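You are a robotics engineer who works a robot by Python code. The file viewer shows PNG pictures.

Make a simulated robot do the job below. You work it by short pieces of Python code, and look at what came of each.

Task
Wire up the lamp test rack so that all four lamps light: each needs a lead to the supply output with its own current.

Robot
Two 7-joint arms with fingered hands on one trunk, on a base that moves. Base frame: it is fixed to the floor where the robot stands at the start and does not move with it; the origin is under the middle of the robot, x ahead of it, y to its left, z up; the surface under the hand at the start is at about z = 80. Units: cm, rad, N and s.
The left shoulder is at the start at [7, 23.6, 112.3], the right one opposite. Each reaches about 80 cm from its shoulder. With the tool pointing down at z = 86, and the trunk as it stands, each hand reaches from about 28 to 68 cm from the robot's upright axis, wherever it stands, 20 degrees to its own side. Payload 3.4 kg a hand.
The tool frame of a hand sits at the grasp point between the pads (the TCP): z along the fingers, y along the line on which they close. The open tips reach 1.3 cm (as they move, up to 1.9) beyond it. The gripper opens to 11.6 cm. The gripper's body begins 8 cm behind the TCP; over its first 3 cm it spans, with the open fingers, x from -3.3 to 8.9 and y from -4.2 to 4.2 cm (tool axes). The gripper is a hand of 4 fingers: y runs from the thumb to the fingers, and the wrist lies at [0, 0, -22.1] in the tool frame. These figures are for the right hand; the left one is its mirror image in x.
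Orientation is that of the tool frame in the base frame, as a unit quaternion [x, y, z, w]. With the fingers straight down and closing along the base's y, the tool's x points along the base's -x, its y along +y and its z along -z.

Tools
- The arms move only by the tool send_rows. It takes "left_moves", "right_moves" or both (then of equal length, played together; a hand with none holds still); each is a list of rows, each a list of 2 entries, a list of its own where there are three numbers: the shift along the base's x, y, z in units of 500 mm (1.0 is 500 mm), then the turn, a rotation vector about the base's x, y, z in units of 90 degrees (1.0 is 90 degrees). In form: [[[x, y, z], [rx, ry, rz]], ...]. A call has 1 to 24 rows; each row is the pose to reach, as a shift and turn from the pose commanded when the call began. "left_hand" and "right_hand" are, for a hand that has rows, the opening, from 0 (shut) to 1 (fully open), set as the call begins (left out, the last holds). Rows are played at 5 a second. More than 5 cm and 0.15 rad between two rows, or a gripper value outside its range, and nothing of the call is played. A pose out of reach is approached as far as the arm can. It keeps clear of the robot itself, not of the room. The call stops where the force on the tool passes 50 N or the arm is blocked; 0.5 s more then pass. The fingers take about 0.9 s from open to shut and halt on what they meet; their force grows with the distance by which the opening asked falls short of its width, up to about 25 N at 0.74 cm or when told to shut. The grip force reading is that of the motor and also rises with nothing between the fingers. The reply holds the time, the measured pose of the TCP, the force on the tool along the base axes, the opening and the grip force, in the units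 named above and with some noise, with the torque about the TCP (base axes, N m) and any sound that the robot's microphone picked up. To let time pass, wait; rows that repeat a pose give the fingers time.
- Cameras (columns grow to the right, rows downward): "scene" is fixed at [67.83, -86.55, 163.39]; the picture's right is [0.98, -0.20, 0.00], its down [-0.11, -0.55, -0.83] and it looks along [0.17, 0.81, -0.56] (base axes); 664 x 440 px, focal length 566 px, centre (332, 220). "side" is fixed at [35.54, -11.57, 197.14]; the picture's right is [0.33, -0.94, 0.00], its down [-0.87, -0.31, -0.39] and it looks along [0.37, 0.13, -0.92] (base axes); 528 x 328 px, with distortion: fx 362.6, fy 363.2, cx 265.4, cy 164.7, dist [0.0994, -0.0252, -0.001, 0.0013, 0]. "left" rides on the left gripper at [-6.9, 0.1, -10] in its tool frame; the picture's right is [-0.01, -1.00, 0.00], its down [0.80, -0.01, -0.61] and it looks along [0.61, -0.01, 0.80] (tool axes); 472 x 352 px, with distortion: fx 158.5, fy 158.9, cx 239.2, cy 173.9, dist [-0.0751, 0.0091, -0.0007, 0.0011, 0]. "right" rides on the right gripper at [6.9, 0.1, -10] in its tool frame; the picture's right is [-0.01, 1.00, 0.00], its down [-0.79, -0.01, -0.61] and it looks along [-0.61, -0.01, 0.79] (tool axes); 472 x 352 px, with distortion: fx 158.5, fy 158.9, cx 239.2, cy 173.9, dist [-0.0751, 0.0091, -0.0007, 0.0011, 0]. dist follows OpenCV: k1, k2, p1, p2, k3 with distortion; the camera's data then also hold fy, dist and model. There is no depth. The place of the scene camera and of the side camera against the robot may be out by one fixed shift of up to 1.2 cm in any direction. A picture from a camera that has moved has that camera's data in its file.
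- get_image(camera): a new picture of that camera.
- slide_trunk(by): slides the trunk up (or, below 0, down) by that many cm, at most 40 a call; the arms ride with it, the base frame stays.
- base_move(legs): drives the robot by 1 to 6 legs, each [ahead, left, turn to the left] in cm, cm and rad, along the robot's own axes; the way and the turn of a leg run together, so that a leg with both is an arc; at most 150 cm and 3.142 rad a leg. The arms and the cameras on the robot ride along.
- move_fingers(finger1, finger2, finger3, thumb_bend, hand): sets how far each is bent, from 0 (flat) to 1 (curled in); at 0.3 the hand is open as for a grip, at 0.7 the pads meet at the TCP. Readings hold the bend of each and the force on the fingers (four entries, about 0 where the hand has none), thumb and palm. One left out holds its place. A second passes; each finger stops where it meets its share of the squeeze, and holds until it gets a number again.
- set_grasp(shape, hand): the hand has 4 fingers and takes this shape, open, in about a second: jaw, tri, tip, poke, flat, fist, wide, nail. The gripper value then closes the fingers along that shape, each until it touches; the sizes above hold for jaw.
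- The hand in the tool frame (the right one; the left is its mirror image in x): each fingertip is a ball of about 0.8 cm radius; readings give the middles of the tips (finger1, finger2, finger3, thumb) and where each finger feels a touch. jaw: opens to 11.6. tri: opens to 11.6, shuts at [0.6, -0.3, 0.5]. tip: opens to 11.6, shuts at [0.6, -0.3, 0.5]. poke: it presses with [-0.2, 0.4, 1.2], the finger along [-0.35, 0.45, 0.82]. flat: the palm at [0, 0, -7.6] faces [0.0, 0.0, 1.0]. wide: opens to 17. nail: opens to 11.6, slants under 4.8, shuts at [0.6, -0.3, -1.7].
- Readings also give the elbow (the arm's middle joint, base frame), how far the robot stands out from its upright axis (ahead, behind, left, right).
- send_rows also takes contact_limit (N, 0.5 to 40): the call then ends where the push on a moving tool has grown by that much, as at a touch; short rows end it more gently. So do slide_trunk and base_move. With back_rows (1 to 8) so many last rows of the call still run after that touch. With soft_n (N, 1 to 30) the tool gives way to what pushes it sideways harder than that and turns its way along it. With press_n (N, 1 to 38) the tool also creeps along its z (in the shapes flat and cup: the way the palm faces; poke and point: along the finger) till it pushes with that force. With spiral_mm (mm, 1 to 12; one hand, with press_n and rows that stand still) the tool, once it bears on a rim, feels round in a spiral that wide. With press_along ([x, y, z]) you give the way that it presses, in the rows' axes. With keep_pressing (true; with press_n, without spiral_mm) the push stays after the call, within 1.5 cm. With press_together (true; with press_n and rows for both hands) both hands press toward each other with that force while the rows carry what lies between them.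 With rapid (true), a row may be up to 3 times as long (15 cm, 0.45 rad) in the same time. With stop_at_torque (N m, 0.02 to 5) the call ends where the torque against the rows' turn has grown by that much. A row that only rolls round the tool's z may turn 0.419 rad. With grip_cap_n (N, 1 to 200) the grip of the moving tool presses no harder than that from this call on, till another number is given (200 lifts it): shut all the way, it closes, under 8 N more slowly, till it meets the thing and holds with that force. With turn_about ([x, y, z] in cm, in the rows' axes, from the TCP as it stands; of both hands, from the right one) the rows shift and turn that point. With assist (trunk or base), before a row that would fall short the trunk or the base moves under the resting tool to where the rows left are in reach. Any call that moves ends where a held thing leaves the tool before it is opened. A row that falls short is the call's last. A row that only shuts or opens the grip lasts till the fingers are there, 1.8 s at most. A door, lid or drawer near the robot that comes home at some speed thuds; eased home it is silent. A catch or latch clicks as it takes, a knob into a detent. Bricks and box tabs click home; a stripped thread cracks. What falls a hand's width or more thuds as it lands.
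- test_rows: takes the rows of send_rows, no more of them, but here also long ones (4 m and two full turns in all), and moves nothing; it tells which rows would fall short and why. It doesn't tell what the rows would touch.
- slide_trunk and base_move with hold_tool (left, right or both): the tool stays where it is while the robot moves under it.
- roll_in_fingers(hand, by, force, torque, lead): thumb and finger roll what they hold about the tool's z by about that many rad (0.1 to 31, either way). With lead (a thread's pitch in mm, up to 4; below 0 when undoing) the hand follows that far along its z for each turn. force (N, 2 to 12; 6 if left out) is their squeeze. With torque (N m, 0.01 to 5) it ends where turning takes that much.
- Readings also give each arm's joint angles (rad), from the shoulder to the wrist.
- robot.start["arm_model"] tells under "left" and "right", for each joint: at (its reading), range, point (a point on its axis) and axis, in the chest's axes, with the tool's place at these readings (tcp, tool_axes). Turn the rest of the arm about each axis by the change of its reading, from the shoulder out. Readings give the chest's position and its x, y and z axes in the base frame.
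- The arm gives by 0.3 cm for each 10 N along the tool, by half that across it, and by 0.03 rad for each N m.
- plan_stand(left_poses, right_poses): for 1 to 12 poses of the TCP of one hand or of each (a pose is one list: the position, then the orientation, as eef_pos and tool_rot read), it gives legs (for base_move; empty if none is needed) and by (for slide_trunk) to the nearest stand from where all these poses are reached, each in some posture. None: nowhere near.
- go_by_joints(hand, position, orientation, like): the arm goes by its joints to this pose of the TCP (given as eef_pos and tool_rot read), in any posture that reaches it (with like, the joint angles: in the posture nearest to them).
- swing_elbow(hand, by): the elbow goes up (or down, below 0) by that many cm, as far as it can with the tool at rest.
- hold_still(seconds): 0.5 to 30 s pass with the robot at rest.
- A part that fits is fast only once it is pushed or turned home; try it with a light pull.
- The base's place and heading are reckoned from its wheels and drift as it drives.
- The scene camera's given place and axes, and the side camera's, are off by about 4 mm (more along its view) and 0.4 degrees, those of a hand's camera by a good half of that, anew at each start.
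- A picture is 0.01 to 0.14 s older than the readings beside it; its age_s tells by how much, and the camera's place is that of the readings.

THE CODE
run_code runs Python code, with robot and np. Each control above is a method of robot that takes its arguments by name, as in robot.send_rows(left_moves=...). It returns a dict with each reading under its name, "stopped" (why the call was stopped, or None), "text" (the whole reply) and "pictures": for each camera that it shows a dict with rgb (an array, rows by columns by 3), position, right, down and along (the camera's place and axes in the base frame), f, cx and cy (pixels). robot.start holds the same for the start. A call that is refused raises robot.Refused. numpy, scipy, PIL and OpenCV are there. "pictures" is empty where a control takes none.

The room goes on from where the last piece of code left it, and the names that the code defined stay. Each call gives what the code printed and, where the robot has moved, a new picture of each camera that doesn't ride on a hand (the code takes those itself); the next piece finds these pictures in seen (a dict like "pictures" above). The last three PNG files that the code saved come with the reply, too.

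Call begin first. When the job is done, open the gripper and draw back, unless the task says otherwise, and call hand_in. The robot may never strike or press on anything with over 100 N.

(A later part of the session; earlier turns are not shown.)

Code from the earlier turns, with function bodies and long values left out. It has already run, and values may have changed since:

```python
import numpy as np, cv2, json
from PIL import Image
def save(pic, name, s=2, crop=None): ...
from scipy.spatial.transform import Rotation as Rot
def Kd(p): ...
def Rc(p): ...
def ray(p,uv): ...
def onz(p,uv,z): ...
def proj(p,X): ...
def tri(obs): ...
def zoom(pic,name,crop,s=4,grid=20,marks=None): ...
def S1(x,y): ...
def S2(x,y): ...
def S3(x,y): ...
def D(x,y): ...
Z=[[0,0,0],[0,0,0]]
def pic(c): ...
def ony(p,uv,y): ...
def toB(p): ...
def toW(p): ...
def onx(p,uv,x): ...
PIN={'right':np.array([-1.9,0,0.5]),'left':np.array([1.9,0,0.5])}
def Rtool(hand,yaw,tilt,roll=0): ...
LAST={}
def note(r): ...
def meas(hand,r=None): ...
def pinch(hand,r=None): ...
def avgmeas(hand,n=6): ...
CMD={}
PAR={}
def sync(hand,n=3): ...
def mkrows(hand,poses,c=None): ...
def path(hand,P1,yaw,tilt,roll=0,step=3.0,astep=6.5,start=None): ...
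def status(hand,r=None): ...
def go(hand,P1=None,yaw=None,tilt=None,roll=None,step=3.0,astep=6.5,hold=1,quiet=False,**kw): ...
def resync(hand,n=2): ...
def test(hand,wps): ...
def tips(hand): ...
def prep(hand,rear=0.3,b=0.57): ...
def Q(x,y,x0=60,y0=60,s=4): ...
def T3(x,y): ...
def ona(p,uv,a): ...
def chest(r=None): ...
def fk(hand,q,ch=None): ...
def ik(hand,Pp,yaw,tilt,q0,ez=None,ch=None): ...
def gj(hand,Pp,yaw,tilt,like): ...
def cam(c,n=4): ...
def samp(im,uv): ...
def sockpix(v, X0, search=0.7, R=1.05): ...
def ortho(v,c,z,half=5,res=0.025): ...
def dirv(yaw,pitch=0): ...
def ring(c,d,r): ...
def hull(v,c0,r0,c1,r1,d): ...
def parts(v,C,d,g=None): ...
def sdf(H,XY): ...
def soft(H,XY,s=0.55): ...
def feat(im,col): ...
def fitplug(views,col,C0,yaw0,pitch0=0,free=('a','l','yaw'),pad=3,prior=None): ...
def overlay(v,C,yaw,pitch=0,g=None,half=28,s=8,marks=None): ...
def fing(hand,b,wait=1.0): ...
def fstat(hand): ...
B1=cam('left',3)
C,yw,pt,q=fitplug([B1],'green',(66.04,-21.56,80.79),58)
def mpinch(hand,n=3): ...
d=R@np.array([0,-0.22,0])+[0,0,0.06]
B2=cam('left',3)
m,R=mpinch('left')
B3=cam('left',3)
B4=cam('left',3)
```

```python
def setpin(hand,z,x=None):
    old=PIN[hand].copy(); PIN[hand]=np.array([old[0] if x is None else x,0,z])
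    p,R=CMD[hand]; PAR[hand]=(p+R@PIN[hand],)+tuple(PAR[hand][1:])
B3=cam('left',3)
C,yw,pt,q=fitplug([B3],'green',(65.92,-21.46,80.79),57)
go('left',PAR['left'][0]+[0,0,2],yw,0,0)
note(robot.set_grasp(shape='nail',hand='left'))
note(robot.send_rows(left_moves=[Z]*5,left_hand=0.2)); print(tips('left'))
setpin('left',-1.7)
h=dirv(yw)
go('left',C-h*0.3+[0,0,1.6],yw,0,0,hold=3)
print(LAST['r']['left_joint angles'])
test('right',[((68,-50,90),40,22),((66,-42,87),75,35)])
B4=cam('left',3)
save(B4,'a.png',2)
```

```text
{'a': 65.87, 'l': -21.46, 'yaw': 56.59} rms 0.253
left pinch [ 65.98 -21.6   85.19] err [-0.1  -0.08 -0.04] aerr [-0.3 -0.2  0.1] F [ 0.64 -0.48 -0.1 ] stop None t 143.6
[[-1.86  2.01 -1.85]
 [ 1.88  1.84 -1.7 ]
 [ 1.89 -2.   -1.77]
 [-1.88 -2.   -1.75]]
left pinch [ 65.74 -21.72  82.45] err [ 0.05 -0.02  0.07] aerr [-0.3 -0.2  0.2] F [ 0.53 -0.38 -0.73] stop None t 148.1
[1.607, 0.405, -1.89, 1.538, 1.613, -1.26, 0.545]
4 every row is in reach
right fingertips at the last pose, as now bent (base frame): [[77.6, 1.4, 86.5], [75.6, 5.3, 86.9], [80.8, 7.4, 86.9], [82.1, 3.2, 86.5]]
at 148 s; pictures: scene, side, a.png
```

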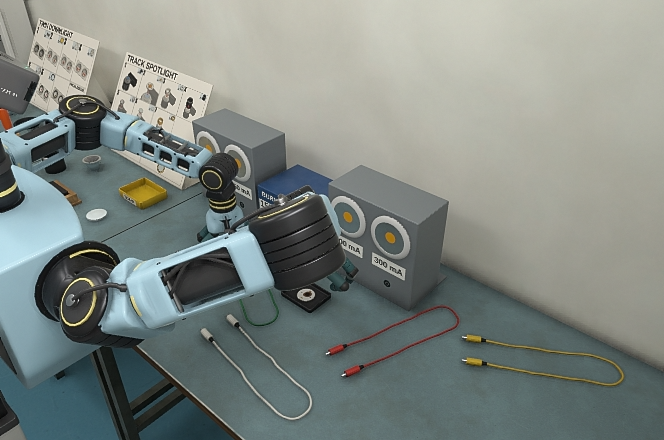

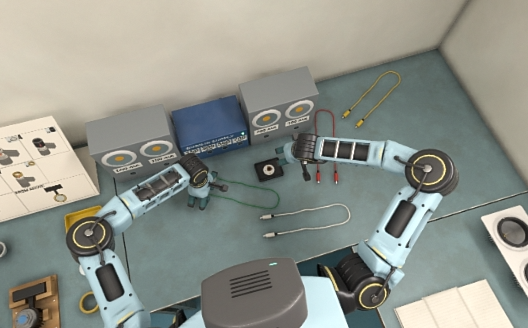

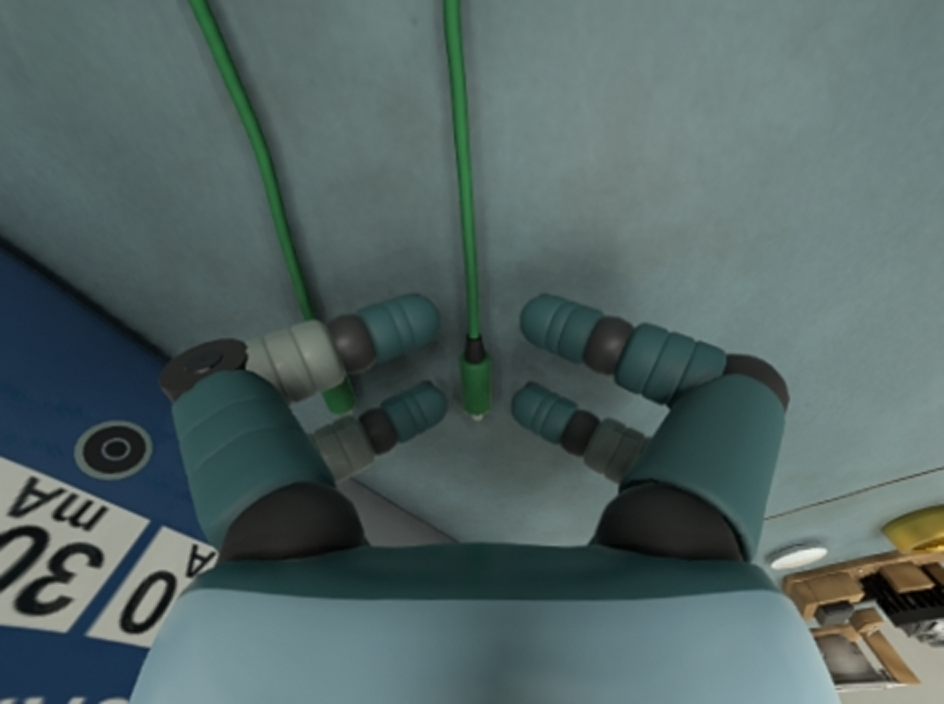

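```python
C,yw,pt,q=fitplug([B4],'green',C,yw)
m,R=mpinch('left',2); dd=(C-dirv(yw)*0.3-m); dd[2]=-1.0; print(dd)
go('left',PAR['left'][0]+dd,hold=2); fstat('left')
r=note(robot.send_rows(left_moves=[Z]*4,press_n=3)); fstat('left'); print(pinch('left'),r['stopped'])
r=note(robot.send_rows(left_moves=[Z]*5,left_hand=0.0,grip_cap_n=5,press_n=3)); fstat('left'); print(tips('left'),pinch('left'),r['stopped'],r['left_grip_width'])
resync('left')
B1=cam('left',2)
go('left',PAR['left'][0]+[0,0,2.4],step=0.8,hold=3); fstat('left'); print(tips('left'))
B2=cam('left',2)
Image.fromarray(np.hstack([zoom(v,None,(190,130,290,230),6) for v in (B1,B2)])).save('b.png')
```

```text
{'a': 65.94, 'l': -21.37, 'yaw': 57.78} rms 0.125
[ 0.05  0.1  -1.  ]
left pinch [ 65.82 -21.62  81.47] err [ 0.08 -0.02  0.09] aerr [-0.3 -0.2  0.1] F [ 0.5  -0.22 -0.37] stop None t 149.8
tips [ 1.88  1.84 -1.7   1.89 -2.   -1.77] bend [0.67, 0.67, 0.67, 0.48] ff [0.0, 0.0, 0.0, 0.0, 0.0, 0.1] touch None F [ 0.5  -0.22 -0.37]
tips [ 1.88  1.84 -1.7   1.89 -2.   -1.77] bend [0.67, 0.67, 0.67, 0.48] ff [0.0, 0.1, 0.0, 0.1, 0.0, 0.0] touch None F [ 0.02 -0.19 -0.14]
[ 65.76 -21.62  81.04] None
tips [ 1.92  1.11 -1.81  1.92 -1.18 -1.67] bend [0.76, 0.73, 0.73, 0.55] ff [0.0, 5.6, 6.0, 0.0, 0.0, 0.0] touch [None, [1.82, 0.51, -1.61], [1.89, -0.69, -1.64], None] F [0.27 0.4  3.02]
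[[-1.86  0.72 -1.74]
 [ 1.92  1.11 -1.81]
 [ 1.92 -1.18 -1.67]
 [-1.91 -0.57 -1.77]] [ 65.84 -21.55  80.98] None 0.06
left pinch [ 65.69 -21.54  83.41] err [-0.15  0.01  0.04] aerr [-0.   0.1 -0. ] F [-0.47  0.51  0.28] stop None t 155.5
tips [ 1.85  1.12 -1.69  1.92 -1.18 -1.67] bend [0.76, 0.73, 0.73, 0.55] ff [0.0, 4.5, 4.4, 0.1, 0.1, 0.0] touch [None, [1.79, 0.62, -1.46], [1.91, -0.57, -1.46], None] F [-0.47  0.51  0.28]
[[-1.86  0.72 -1.74]
 [ 1.85  1.12 -1.69]
 [ 1.92 -1.18 -1.67]
 [-1.91 -0.57 -1.77]]
at 156 s; pictures: scene, side, b.png
```

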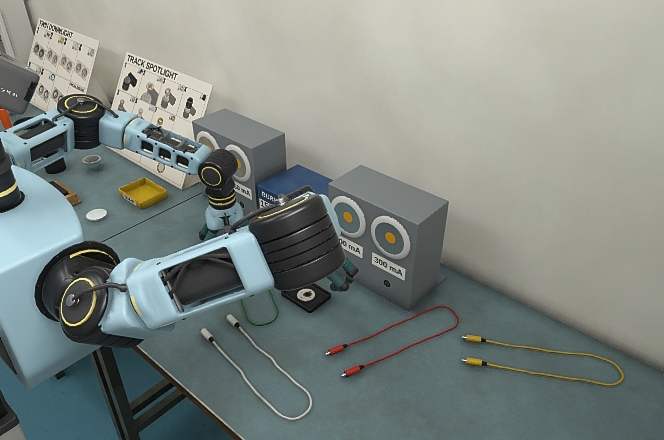

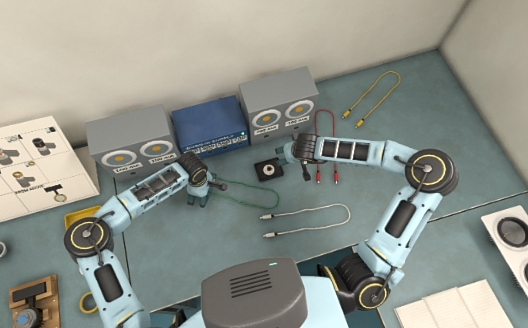

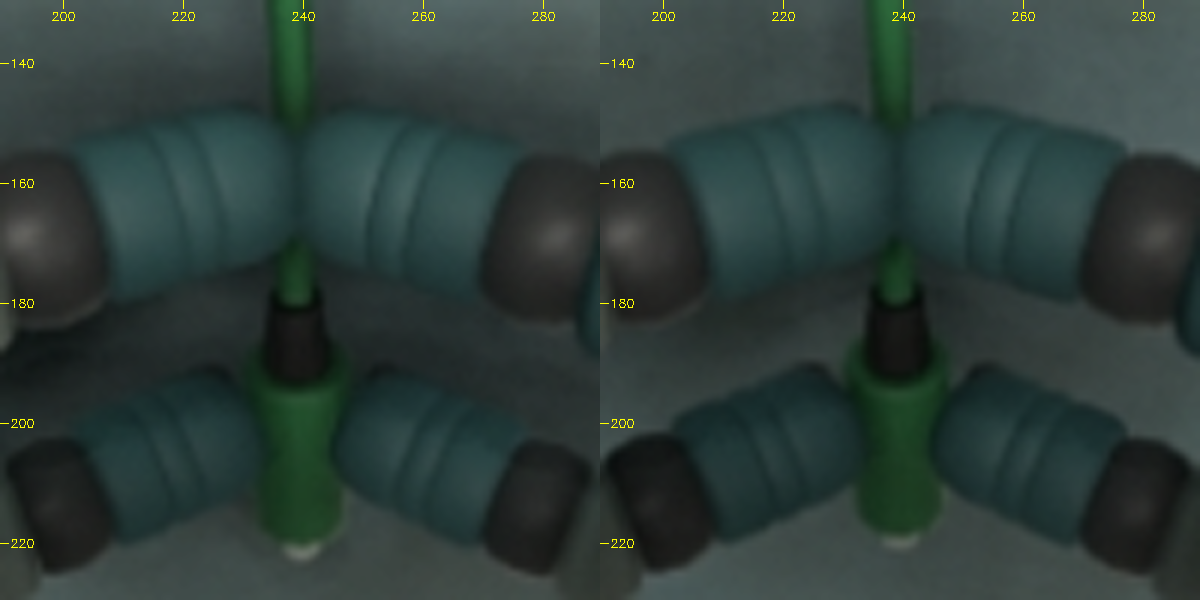

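```python
go('left',(65,-19,86),0,0,0,hold=3); fstat('left')
note(robot.set_grasp(shape='jaw',hand='right'))
go('right',(63,-48,91),45,25,0)
go('right',(64,-33,89),90,45,0,hold=3)
print(LAST['r']['right_joint angles'])
R1=cam('right'); B2=cam('left'); fstat('left')
Image.fromarray(cv2.resize(R1['rgb'][::-1,::-1],None,fx=3,fy=3,interpolation=cv2.INTER_CUBIC)).save('a.png')
zoom(B2,'b.png',(190,130,290,230),6)
```

```text
left pinch [ 65.02 -18.85  85.92] err [ 0.03  0.17 -0.09] aerr [ 0.3 -0.3 -0.4] F [-0.55  0.07  0.07] stop None t 158.0
tips [ 1.85  1.12 -1.69  1.92 -1.18 -1.67] bend [0.76, 0.73, 0.73, 0.55] ff [0.0, 3.9, 4.2, 0.1, 0.0, 0.1] touch [None, [1.77, 0.48, -1.53], [1.93, -0.59, -1.52], None] F [-0.55  0.07  0.07]
right pinch [ 63.36 -47.94  90.99] err [ 0.37  0.06 -0.01] aerr [0.1 0.2 0.1] F [ 0.34 -0.88  0.2 ] stop None t 161.5
right pinch [ 64.24 -33.09  88.96] err [ 0.24 -0.09 -0.04] aerr [0.1 0.1 0.2] F [0.07 0.55 0.29] stop None t 164.1
[1.548, 0.815, -1.813, 1.712, -0.942, 0.773, 0.534]
tips [ 1.85  1.12 -1.69  1.92 -1.18 -1.67] bend [0.76, 0.73, 0.73, 0.55] ff [0.0, 3.9, 4.0, 0.1, 0.0, 0.0] touch [None, [1.9, 0.45, -1.36], [1.92, -0.63, -1.47], None] F [ 0.24 -0.1  -0.05]
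at 164 s; pictures: scene, side, a.png, b.png
```

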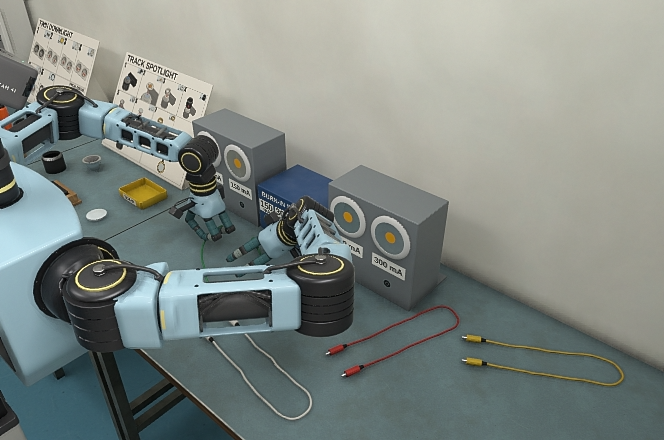

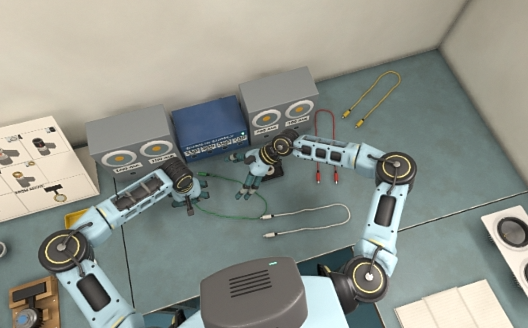

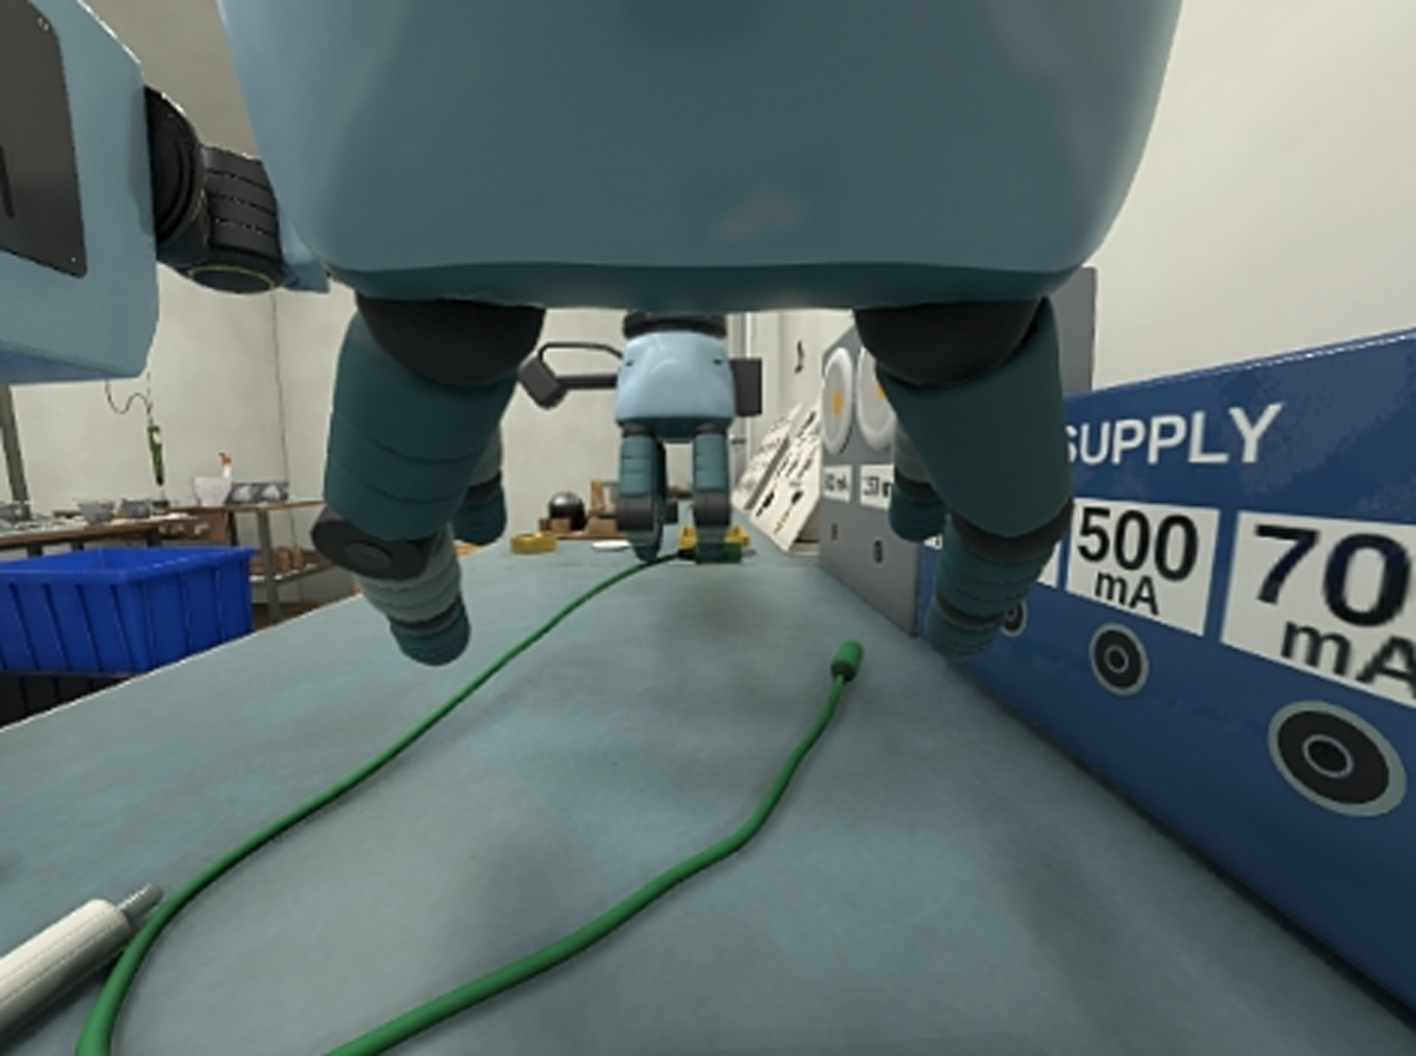

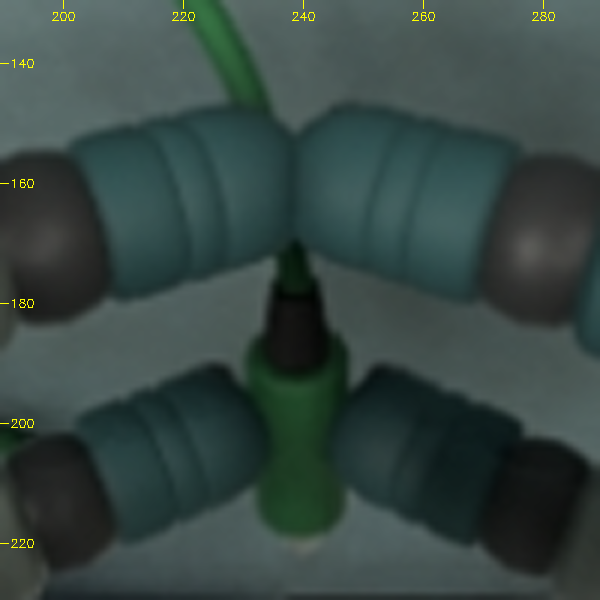

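```python
def onl(p,uv,l):
    o,v=ray(p,uv); return o+v*(l-o[1])/v[1]
def FL(x,y): return (471-(x/3-.5),351-(y/3-.5))
m,R=mpinch('left',2)
for nm,uv in {'box br':(762,415),'box tr':(762,360),'body':(735,415)}.items(): print(nm,[onl(R1,FL(*uv),l)-m for l in (-19,-20.5)])
print('bezel',onl(R1,FL(824,400),-2.7),onl(R1,FL(855,390),-13.7),onl(R1,FL(838,405),-2.7),onl(R1,FL(880,385),-13.7),'supply top',ona(R1,FL(1250,362),77))
go('left',(65,-19,83),0,0,0,hold=2)
for cap in (8,12,18):
    note(robot.send_rows(left_moves=[Z]*8,grip_cap_n=cap)); print(cap,LAST['r']['stopped']); fstat('left')
B2=cam('left'); R1=cam('right')
Image.fromarray(np.hstack([zoom(B2,None,(190,130,290,230),6),zoom(R1,None,(200,110,300,210),6)])).save('b.png')
```

```text
box br [array([ 2.96, -0.18,  7.09]), array([ 2.76, -1.68,  6.93])]
box tr [array([ 2.96, -0.18, 10.18]), array([ 2.75, -1.68,  9.85])]
body [array([ 1.41, -0.18,  7.1 ]), array([ 1.28, -1.68,  6.93])]
bezel [75.96 -2.7  96.2 ] [ 75.16 -13.7   95.33] [77.27 -2.7  95.75] [ 76.91 -13.7   95.68] supply top [ 77.   -36.65  92.49]
left pinch [ 64.87 -19.06  82.92] err [-0.13 -0.04 -0.08] aerr [ 0.4 -0.  -0.3] F [ 0.19 -0.12 -0.55] stop None t 166.6
8 None
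tips [ 1.85  1.12 -1.69  1.92 -1.18 -1.67] bend [0.76, 0.73, 0.73, 0.55] ff [0.0, 3.8, 3.9, 0.0, 0.1, 0.0] touch [None, [1.81, 0.57, -1.4], [1.93, -0.58, -1.53], None] F [-0.1  -0.04 -0.42]
12 None
tips [ 1.85  1.12 -1.69  1.92 -1.18 -1.67] bend [0.76, 0.73, 0.73, 0.55] ff [0.1, 3.8, 4.0, 0.0, 0.0, 0.0] touch [None, [1.73, 0.56, -1.46], [1.92, -0.57, -1.58], None] F [-0.15 -0.16 -0.26]
18 None
tips [ 1.85  1.12 -1.69  1.92 -1.18 -1.67] bend [0.76, 0.73, 0.73, 0.55] ff [0.0, 3.8, 3.8, 0.0, 0.1, 0.1] touch [None, [1.84, 0.47, -1.36], [1.91, -0.59, -1.49], None] F [ 0.27  0.03 -0.17]
at 172 s; pictures: scene, side, b.png
```

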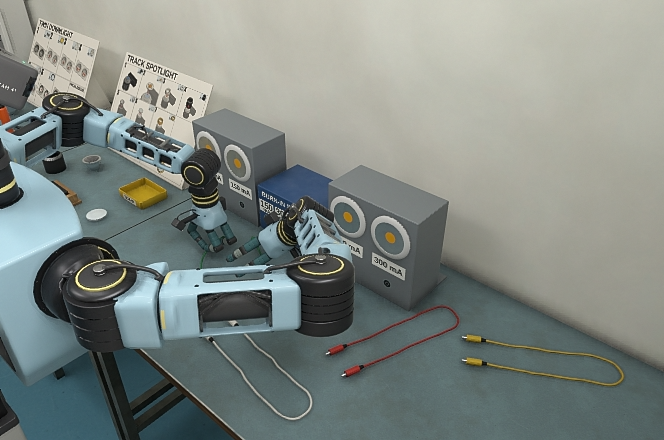

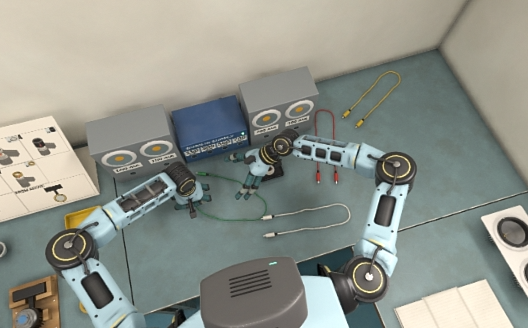

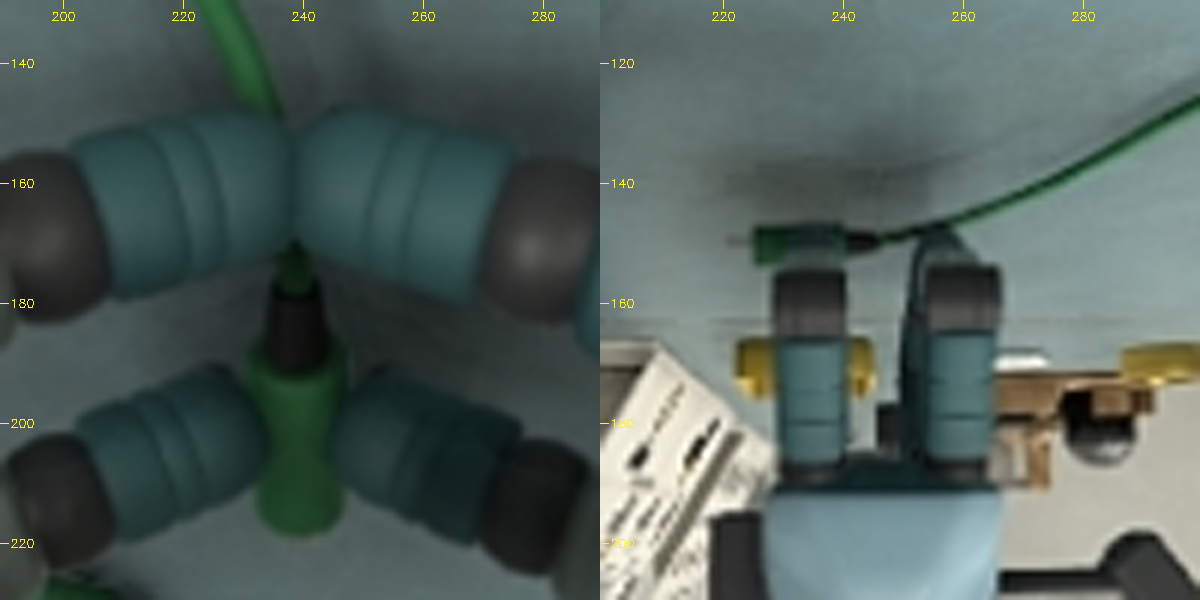

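```python
for cap in (9,14,200):
    r=note(robot.send_rows(left_moves=[Z]*8,left_hand=0.0,grip_cap_n=cap)); print(cap,r['stopped'],r['left_finger_force']); fstat('left')
    if r['stopped']: break
print([l for l in r['text'].split('\n') if not l.startswith(('left_','right_','chest','stands','trunk','robot x'))])
B2=cam('left'); R1=cam('right')
Image.fromarray(np.hstack([zoom(B2,None,(190,130,290,230),6),zoom(R1,None,(200,110,300,210),6)])).save('b.png')
```

```text
9 None 5.0
tips [ 1.85  1.12 -1.69  1.92 -1.18 -1.67] bend [0.76, 0.73, 0.73, 0.55] ff [0.0, 3.9, 3.9, 0.0, 0.0, 0.1] touch [None, [1.82, 0.48, -1.44], [1.93, -0.55, -1.38], None] F [-0.14  0.17 -0.05]
14 None 5.1
tips [ 1.85  1.12 -1.69  1.92 -1.18 -1.67] bend [0.76, 0.73, 0.73, 0.55] ff [0.0, 3.8, 3.9, 0.0, 0.1, 0.0] touch [None, [1.85, 0.52, -1.41], [1.87, -0.68, -1.55], None] F [ 0.02 -0.04 -0.08]
200 None 4.7
tips [ 1.85  1.12 -1.69  1.92 -1.18 -1.67] bend [0.76, 0.73, 0.73, 0.55] ff [0.1, 3.8, 3.9, 0.1, 0.0, 0.0] touch [None, [1.84, 0.52, -1.46], [1.82, -0.6, -1.41], None] F [ 0.13  0.   -0.15]
['time_s: 176.8', "left joints allow a turn about the tool's z of: [2.443, -3.316]"]
at 177 s; pictures: scene, side, b.png
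```

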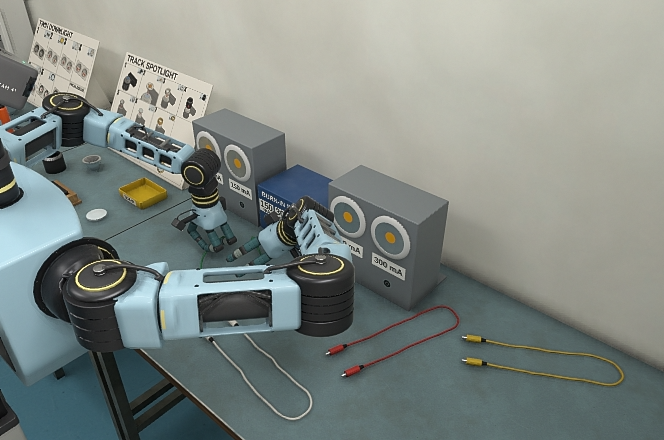

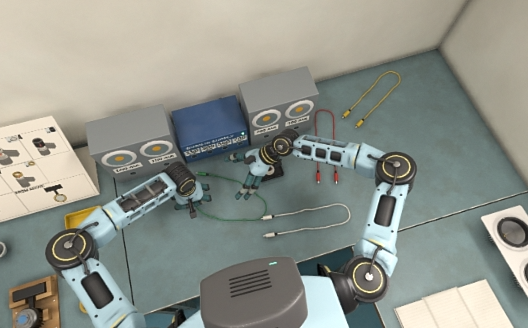

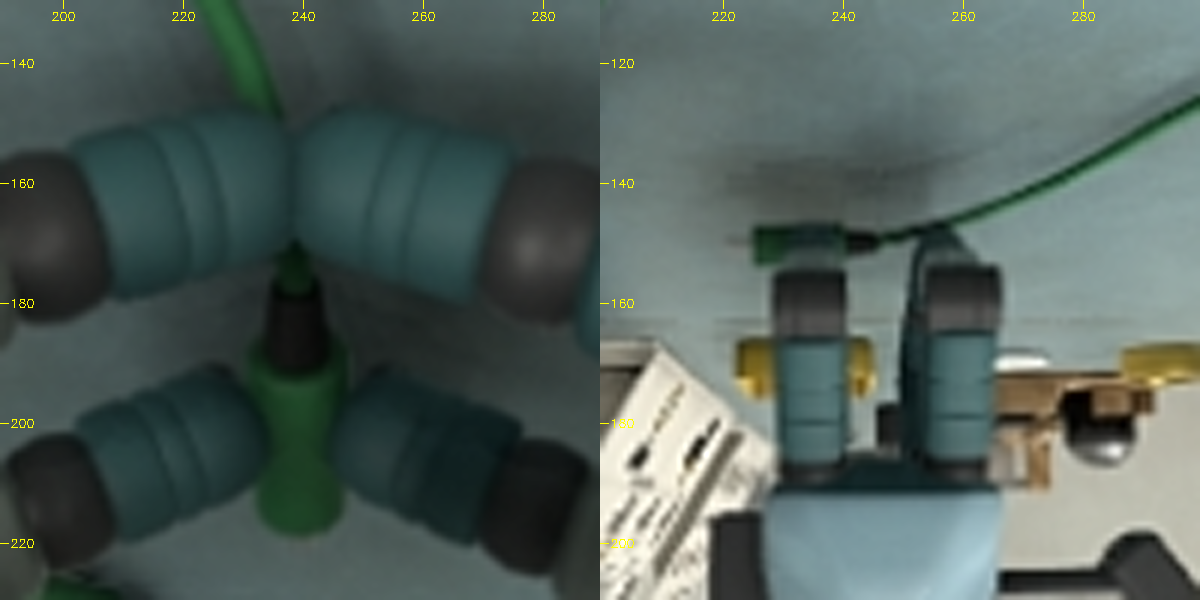

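```python
go('right',(62,-44,95),70,40,0)
go('left',(65,-19,85.5),0,0,0,hold=2)
r=note(robot.move_fingers(hand='left',finger1=0.0,thumb_bend=0.0)); fstat('left'); print(r['stopped'])
for i in range(3):
    r=note(robot.hold_still(seconds=1.5)); print(tips('left').ravel(),r['left_finger forces'],r.get('left_touch'),r['stopped'])
B2=cam('left'); R1=cam('right')
Image.fromarray(np.hstack([zoom(B2,None,(190,130,290,230),6),zoom(R1,None,(200,110,300,210),6)])).save('b.png')
```

```text
right pinch [ 62.62 -44.28  94.83] err [ 0.63 -0.28 -0.18] aerr [0.4 0.2 0.4] F [-0.04  0.28 -0.1 ] stop None t 178.4
left pinch [ 65.04 -19.14  85.44] err [ 0.04 -0.12 -0.06] aerr [ 0.3 -0.1 -0.3] F [-0.77  0.01  1.01] stop None t 179.2
tips [ 1.91  0.65 -1.99  1.88 -0.78 -2.02] bend [0.48, 0.76, 0.76, 0.38] ff [0.1, 0.1, 0.0, 0.1, 0.0, 0.0] touch None F [-0.08  0.08  0.09]
None
[-1.91  6.65  0.03  1.91  0.65 -1.99  1.88 -0.78 -2.02 -1.86 -9.16 -1.09] [0.1, 0.1, 0.0, 0.0, 0.0, 0.0] None None
[-1.91  9.19 -1.11  1.91  0.65 -1.99  1.88 -0.78 -2.02 -1.86 -9.16 -1.09] [0.0, 0.0, 0.0, 0.1, 0.0, 0.0] None None
[-1.81  9.32 -1.28  1.91  0.65 -1.99  1.88 -0.78 -2.02 -1.86 -9.16 -1.09] [0.0, 0.0, 0.0, 0.0, 0.1, 0.0] None None
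at 185 s; pictures: scene, side, b.png
```

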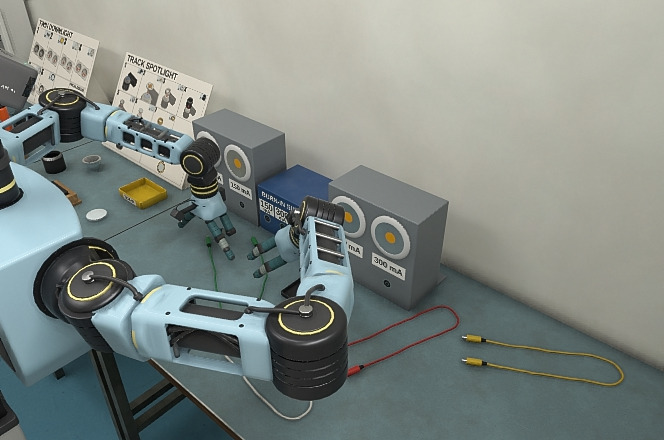

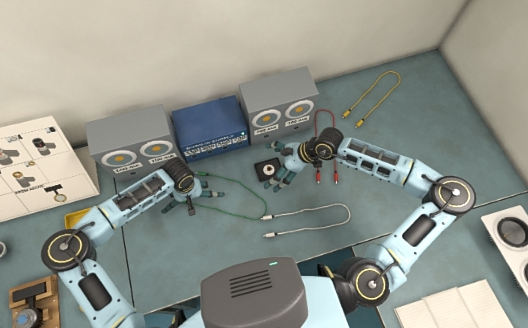

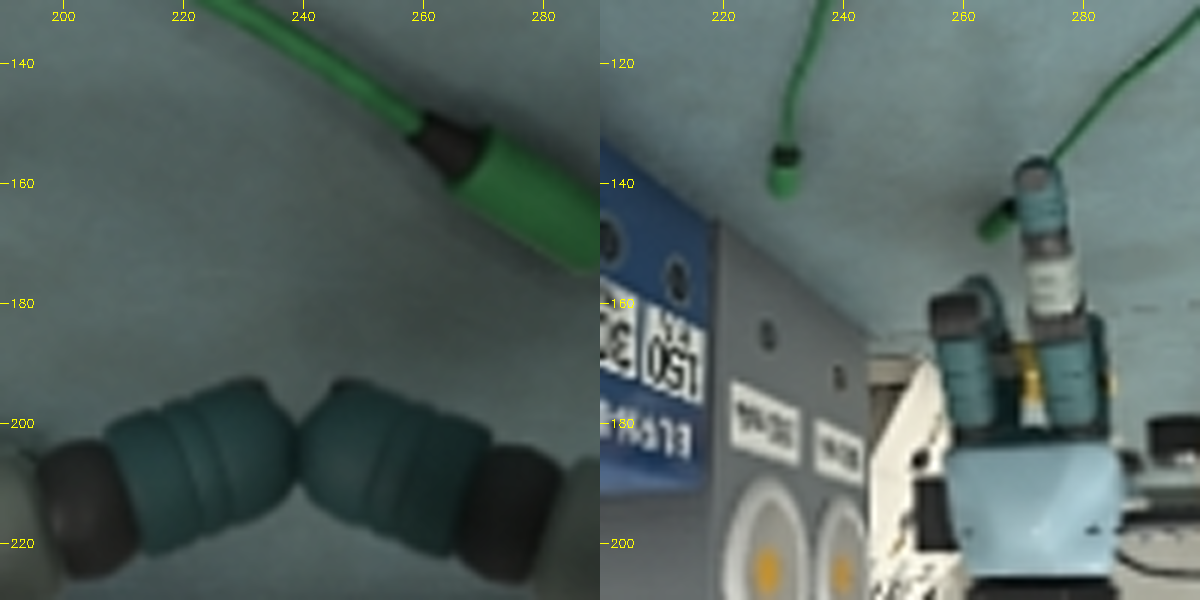

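```python
go('left',(58,-4,100),0,10,0)
note(robot.set_grasp(shape='jaw',hand='left'))
setpin('left',0.5)
r=note(robot.slide_trunk(by=9)); print(r['chest position'],r['stopped'])
resync('left');resync('right');print(PAR)
print(r['right_joint angles'],r['left_joint angles'])
def ikB(hand,Pp,head,th,q0,ez=None,ch=None): return ik(hand,Pp,head+180,-th,q0,ez,ch)
tg=[((65,-17,81),50),((71,-24.5,81),62),((75,-13.7,84.5),0),((75,-23.2,84.5),0),((75,-34,84.5),0),((75,-48,84.5),0),((75,-59,84.5),0),((50,-40,81),82),((45,-39.5,81),82)]
cp,cA=chest(); ch=(cp+np.array([3,5,0]),cA)
for q0 in ([1.0,0.8,-1.2,1.6,-1.0,0.9,-1.0],[1.0,0.8,-1.2,1.6,2.0,-0.9,2.0]):
  for p,hd in tg: print(p,hd,*ikB('right',p,hd,70,np.array(q0),ez=112,ch=ch))
  print()
```

```text
left pinch [ 58.2   -4.18 100.1 ] err [ 0.19 -0.16  0.1 ] aerr [ 0.2  0.1 -0.4] F [ 0.68 -0.26  0.3 ] stop None t 187.4
[30.9, -14.21, 121.54] None
{'right': (array([ 62.64, -44.16, 103.88]), np.float64(70.47638300999202), np.float64(40.191423649624085), np.float64(0.1894830552431734)), 'left': (array([ 58.53,  -4.16, 106.92]), np.float64(-0.3546288116990014), np.float64(9.902707248517146), np.float64(0.34675079081028737))}
[1.847, 1.253, -1.925, 2.068, -1.164, 0.831, 0.972] [1.965, 1.274, -1.73, 2.234, 1.651, -1.576, -0.621]
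(65, -17, 81) 50 [ 1.28  0.29 -2.3   1.65 -0.76 -0.76 -2.42] 0.0 [ 50.85 -54.44 111.99]
(71, -24.5, 81) 62 [ 1.24  0.53 -2.15  1.42 -1.83 -0.41 -1.56] 0.0 [ 48.7  -60.31 111.98]
(75, -13.7, 84.5) 0 [ 1.25 -0.32 -2.24  1.05  0.23 -1.29 -2.56] 0.0 [ 49.15 -37.78 111.98]
(75, -23.2, 84.5) 0 [ 1.27  0.05 -2.15  1.44  0.01 -1.37 -2.56] 0.0 [ 51.51 -47.67 111.99]
(75, -34, 84.5) 0 [-0.19 -0.35 -0.02  1.67 -2.81  0.21 -2.24] 5.17 [ 23.69 -39.09  95.84]
(75, -48, 84.5) 0 [ 1.08  0.93 -1.9   1.83 -0.48 -1.01 -2.66] 0.0 [ 41.5  -69.   111.99]
(75, -59, 84.5) 0 [ 0.69  1.19 -1.44  1.77 -0.68 -0.67 -2.63] 0.0 [ 34.11 -72.99 112.01]
(50, -40, 81) 82 [-0.44  0.48  0.06  2.   -1.57  1.31 -2.95] 4.98 [ 18.1  -61.33  98.42]
(45, -39.5, 81) 82 [-0.61  0.53  0.07  2.13 -1.57  1.23 -2.95] 5.86 [ 14.53 -62.52 100.67]

(65, -17, 81) 50 [ 0.59  0.5  -1.45  1.65 -0.6  -0.34  2.95] 0.04 [ 40.26 -59.15 100.73]
(71, -24.5, 81) 62 [ 1.24  0.53 -2.15  1.42  1.31  0.41  1.58] 0.0 [ 48.7  -60.32 111.98]
(75, -13.7, 84.5) 0 [ 0.35 -0.33 -0.89  1.04 -1.1  -0.95  2.95] 0.03 [ 36.13 -37.67  98.56]
(75, -23.2, 84.5) 0 [ 0.42  0.1  -1.09  1.44 -0.76 -1.07  2.95] 0.03 [ 38.04 -48.77  96.97]
(75, -34, 84.5) 0 [ 0.35  0.44 -1.02  1.71 -0.65 -0.99  2.95] 0.04 [ 35.93 -57.99  97.81]
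(75, -48, 84.5) 0 [ 0.13  0.75 -0.72  1.83 -0.56 -0.71  2.95] 0.04 [ 30.61 -65.89 100.74]
(75, -59, 84.5) 0 [-0.06  0.89 -0.42  1.77 -0.47 -0.42  2.95] 0.03 [ 27.17 -69.14 103.34]
(50, -40, 81) 82 [ 0.28  1.27 -1.2   1.84  2.81 -0.67 -0.7 ] 0.0 [ 29.65 -73.91 111.55]
(45, -39.5, 81) 82 [-0.17  1.3  -0.84  1.96  2.74 -0.63 -0.75] 0.0 [ 26.01 -74.37 111.98]
at 192 s; pictures: scene, side
```

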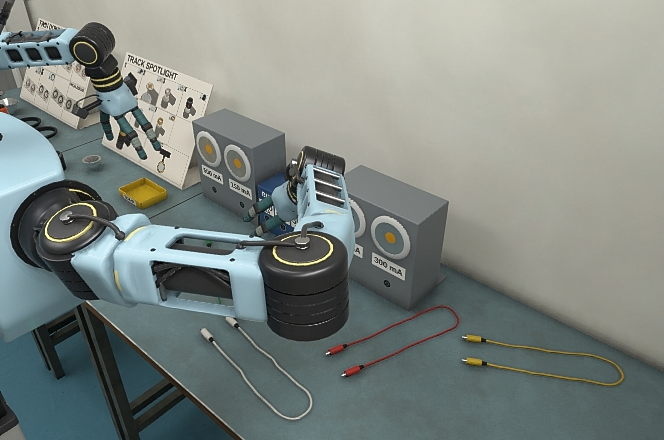

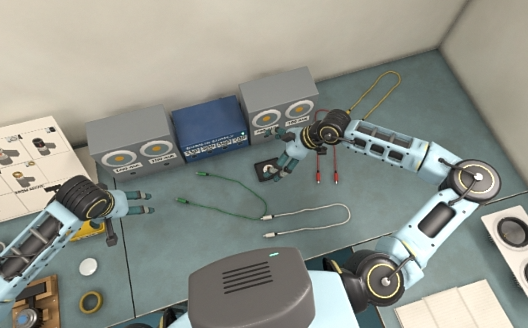

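```python
def chat(a0,l0,hd,z=121.5): return (np.array([a0,l0,z]),Rot.from_euler('z',hd,degrees=True).as_matrix())
tg=[((58,-25,100),30),((65,-17,81),50),((71,-24.5,81),62),((75,-2.7,84.5),0),((75,-13.7,84.5),0),((75,-23.2,84.5),0),((75,-34,84.5),0),((50,-40,81),82),((45,-39.5,81),82)]
for st in [(13,-25,25),(8,-18,15)]:
  ch=chat(*st); q0=np.array([1.25,0.3,-2.2,1.6,-0.5,-0.9,-2.3])
  for p,hd in tg: print(p,hd,*ikB('right',p,hd,70,q0,ez=115,ch=ch))
  print()
print(toB(list(LAST['r']['robot x, y, heading'][:2])+[0]))
```

```text
(58, -25, 100) 30 [ 1.09  1.16 -1.9   2.46 -0.52 -1.32 -2.91] 6.14 [ 49.61 -60.46 114.54]
(65, -17, 81) 50 [ 1.36  0.75 -2.44  1.82 -0.82 -0.94 -2.29] 0.0 [ 54.79 -50.72 115.  ]
(71, -24.5, 81) 62 [ 1.25  1.05 -2.23  1.58 -1.71 -0.57 -1.65] 0.0 [ 51.55 -58.   115.02]
(75, -2.7, 84.5) 0 [ 1.35 -0.27 -2.52  0.8   0.69 -1.2  -2.44] 0.01 [ 47.74 -24.98 113.76]
(75, -13.7, 84.5) 0 [ 1.39  0.22 -2.28  1.4   0.28 -1.43 -2.39] 0.0 [ 54.6  -35.83 114.99]
(75, -23.2, 84.5) 0 [ 1.37  0.57 -2.24  1.69  0.04 -1.47 -2.4 ] 0.0 [ 55.7  -45.29 115.  ]
(75, -34, 84.5) 0 [ 1.28  0.97 -2.18  1.89 -0.24 -1.37 -2.45] 0.0 [ 52.67 -56.06 115.  ]
(50, -40, 81) 82 [ 1.26  1.61 -2.52  1.84 -2.65 -0.85 -1.4 ] 0.01 [ 40.45 -68.51 119.14]
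(45, -39.5, 81) 82 [ 1.14  1.64 -2.52  1.94 -2.59 -0.83 -1.58] 0.01 [ 39.53 -68.94 119.52]

(58, -25, 100) 30 [ 1.67  1.38 -2.24  2.46 -0.31 -0.83 -2.95] 1.45 [ 34.8  -62.61 120.52]
(65, -17, 81) 50 [ 1.36  0.72 -2.37  1.6  -1.1  -0.67 -2.04] 0.0 [ 45.09 -49.71 115.  ]
(71, -24.5, 81) 62 [ 1.36  0.74 -2.44  1.17 -1.98 -0.73 -1.15] 0.0 [ 44.85 -50.26 115.04]
(75, -2.7, 84.5) 0 [ 1.28 -0.31 -2.52  0.61  0.6  -0.99 -2.53] 0.02 [ 41.04 -23.34 112.1 ]
(75, -13.7, 84.5) 0 [ 1.4   0.17 -2.3   1.23  0.21 -1.18 -2.43] 0.0 [ 46.89 -34.53 114.99]
(75, -23.2, 84.5) 0 [ 1.37  0.52 -2.22  1.49 -0.03 -1.18 -2.46] 0.0 [ 46.83 -44.   115.  ]
(75, -34, 84.5) 0 [ 1.3   0.88 -2.13  1.63 -0.27 -1.05 -2.48] 0.0 [ 43.29 -53.15 115.  ]
(50, -40, 81) 82 [ 1.25  1.39 -2.35  1.51 -2.81 -1.02 -1.09] 0.01 [ 33.17 -63.21 117.47]
(45, -39.5, 81) 82 [ 1.35  1.48 -2.52  1.66 -2.81 -0.96 -1.2 ] 0.14 [ 30.92 -64.38 118.36]

[ 16.01 -29.97   0.  ]
at 192 s; pictures: none, as the robot has not moved
```

```python
def base():
    r=LAST['r']; x,y,h=r['robot x, y, heading']; b=toB([x,y,0]); cp,cA=chest()
    return b[0],b[1],np.degrees(np.arctan2(cA[1,0],cA[0,0]))
def drive(a,l,hd):
    a0,l0,h0=base(); d=Rot.from_euler('z',-h0,degrees=True).apply([a-a0,l-l0,0]); legs=[]
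    if np.hypot(d[0],d[1])>0.3: legs.append([float(d[0]),float(d[1]),0])
    if abs(hd-h0)>0.5: legs.append([0,0,float(np.radians(hd-h0))])
    r=note(robot.base_move(legs=legs)); print('base',np.round(base(),2),r['stopped'])
    resync('left');resync('right'); print(PAR)
drive(12,-24,20)
def preview(hand,qb):
    qa=np.array(LAST['r'][hand+'_joint angles'])
    for s in np.linspace(0,1,7):
        p,R,pts=fk(hand,qa+(qb-qa)*s); print('tcp',p,'wrist',pts[5],'elbow',pts[3])
qb,e,el=ikB('right',(62,-20,98),50,55,np.array([1.36,0.75,-2.44,1.82,-0.82,-0.94,-2.29]),ez=124); print(qb,e,el)
preview('right',qb)
```

```text
base [ 11.98 -23.85  20.29] None
{'right': (array([ 60.66, -21.01, 104.01]), np.float64(90.67957690729168), np.float64(40.27243692806909), np.float64(-0.024049077183465623)), 'left': (array([ 42.77,  15.11, 106.93]), np.float64(20.115854083625162), np.float64(10.07313592622268), np.float64(0.266334913382565))}
[ 2.09  0.95 -2.52  2.33  0.12 -0.64 -2.95] 1.34 [ 48.86 -58.11 128.21]
tcp [ 60.16 -22.81 103.37] wrist [ 60.31 -37.12 120.26] elbow [ 45.37 -63.47 123.72]
tcp [ 57.58 -17.8  105.27] wrist [ 58.77 -35.4  118.66] elbow [ 46.19 -62.59 124.27]
tcp [ 56.57 -14.42 106.89] wrist [ 57.13 -34.06 117.1 ] elbow [ 46.91 -61.69 124.91]
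tcp [ 57.15 -12.63 107.37] wrist [ 55.42 -33.11 115.59] elbow [ 47.54 -60.79 125.63]
tcp [ 58.84 -12.56 106.17] wrist [ 53.7  -32.55 114.17] elbow [ 48.08 -59.89 126.43]
tcp [ 60.87 -14.47 103.3 ] wrist [ 52.01 -32.38 112.85] elbow [ 48.52 -58.99 127.29]
tcp [ 62.4  -18.61  99.36] wrist [ 50.38 -32.56 111.65] elbow [ 48.86 -58.11 128.21]
at 197 s; pictures: scene, side
```

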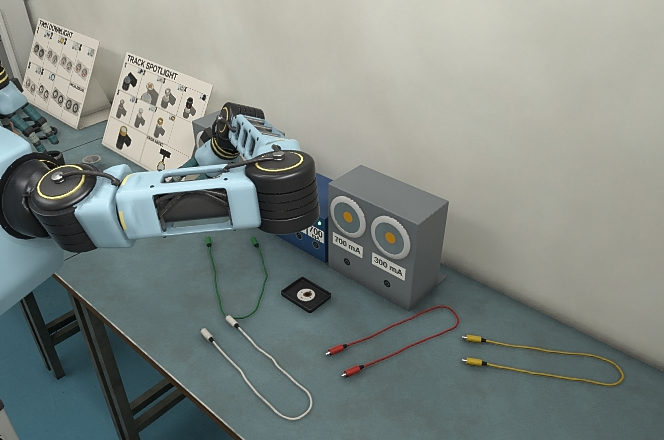

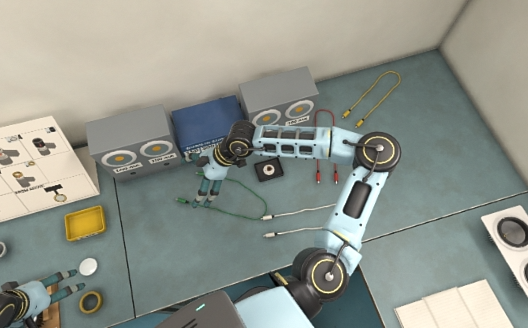

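```python
qb,e,el=ikB('right',(65,-17,92),55,65,np.array([1.36,0.75,-2.44,1.82,-0.82,-0.94,-2.29]),ez=120); print(qb,e,el)
gj('right',(65,-17,92),55+180,-65,qb)
def goB(P1=None,head=None,th=None,hand='right',**kw):
    return go(hand,P1,None if head is None else head+180,None if th is None else -th,0,**kw)
note(robot.send_rows(right_moves=[Z]*5,right_hand=0.35))
goB((65,-17,86),55,68,hold=4)
print(LAST['r']['right_joint angles'],toB(LAST['r']['right_elbow']))
A1=cam('right'); save(A1,'a.png',2)
Image.fromarray(ortho(A1,(66,-20),80.45,10,0.03)).save('b.png')
```

```text
[ 1.58  1.   -2.21  2.07 -0.43 -0.5  -2.78] 0.0 [ 49.62 -58.31 120.01]
right pinch [ 64.98 -16.97  91.99] err [-0.01  0.03 -0.01] aerr [0.  0.1 0.1] F [0.3 0.4 0.6] stop None t 200.3
[1.588, 1.005, -2.218, 2.086, -0.408, -0.51, -2.796]
right pinch [ 64.96 -17.05  86.11] err [-0.04 -0.05  0.11] aerr [-0.1  0.1 -0.1] F [ 0.4   0.25 -0.01] stop None t 204.0
[1.293, 0.955, -2.094, 1.923, -0.775, -0.545, -2.576] [ 49.55 -57.66 114.95]
at 204 s; pictures: scene, side, a.png, b.png
```

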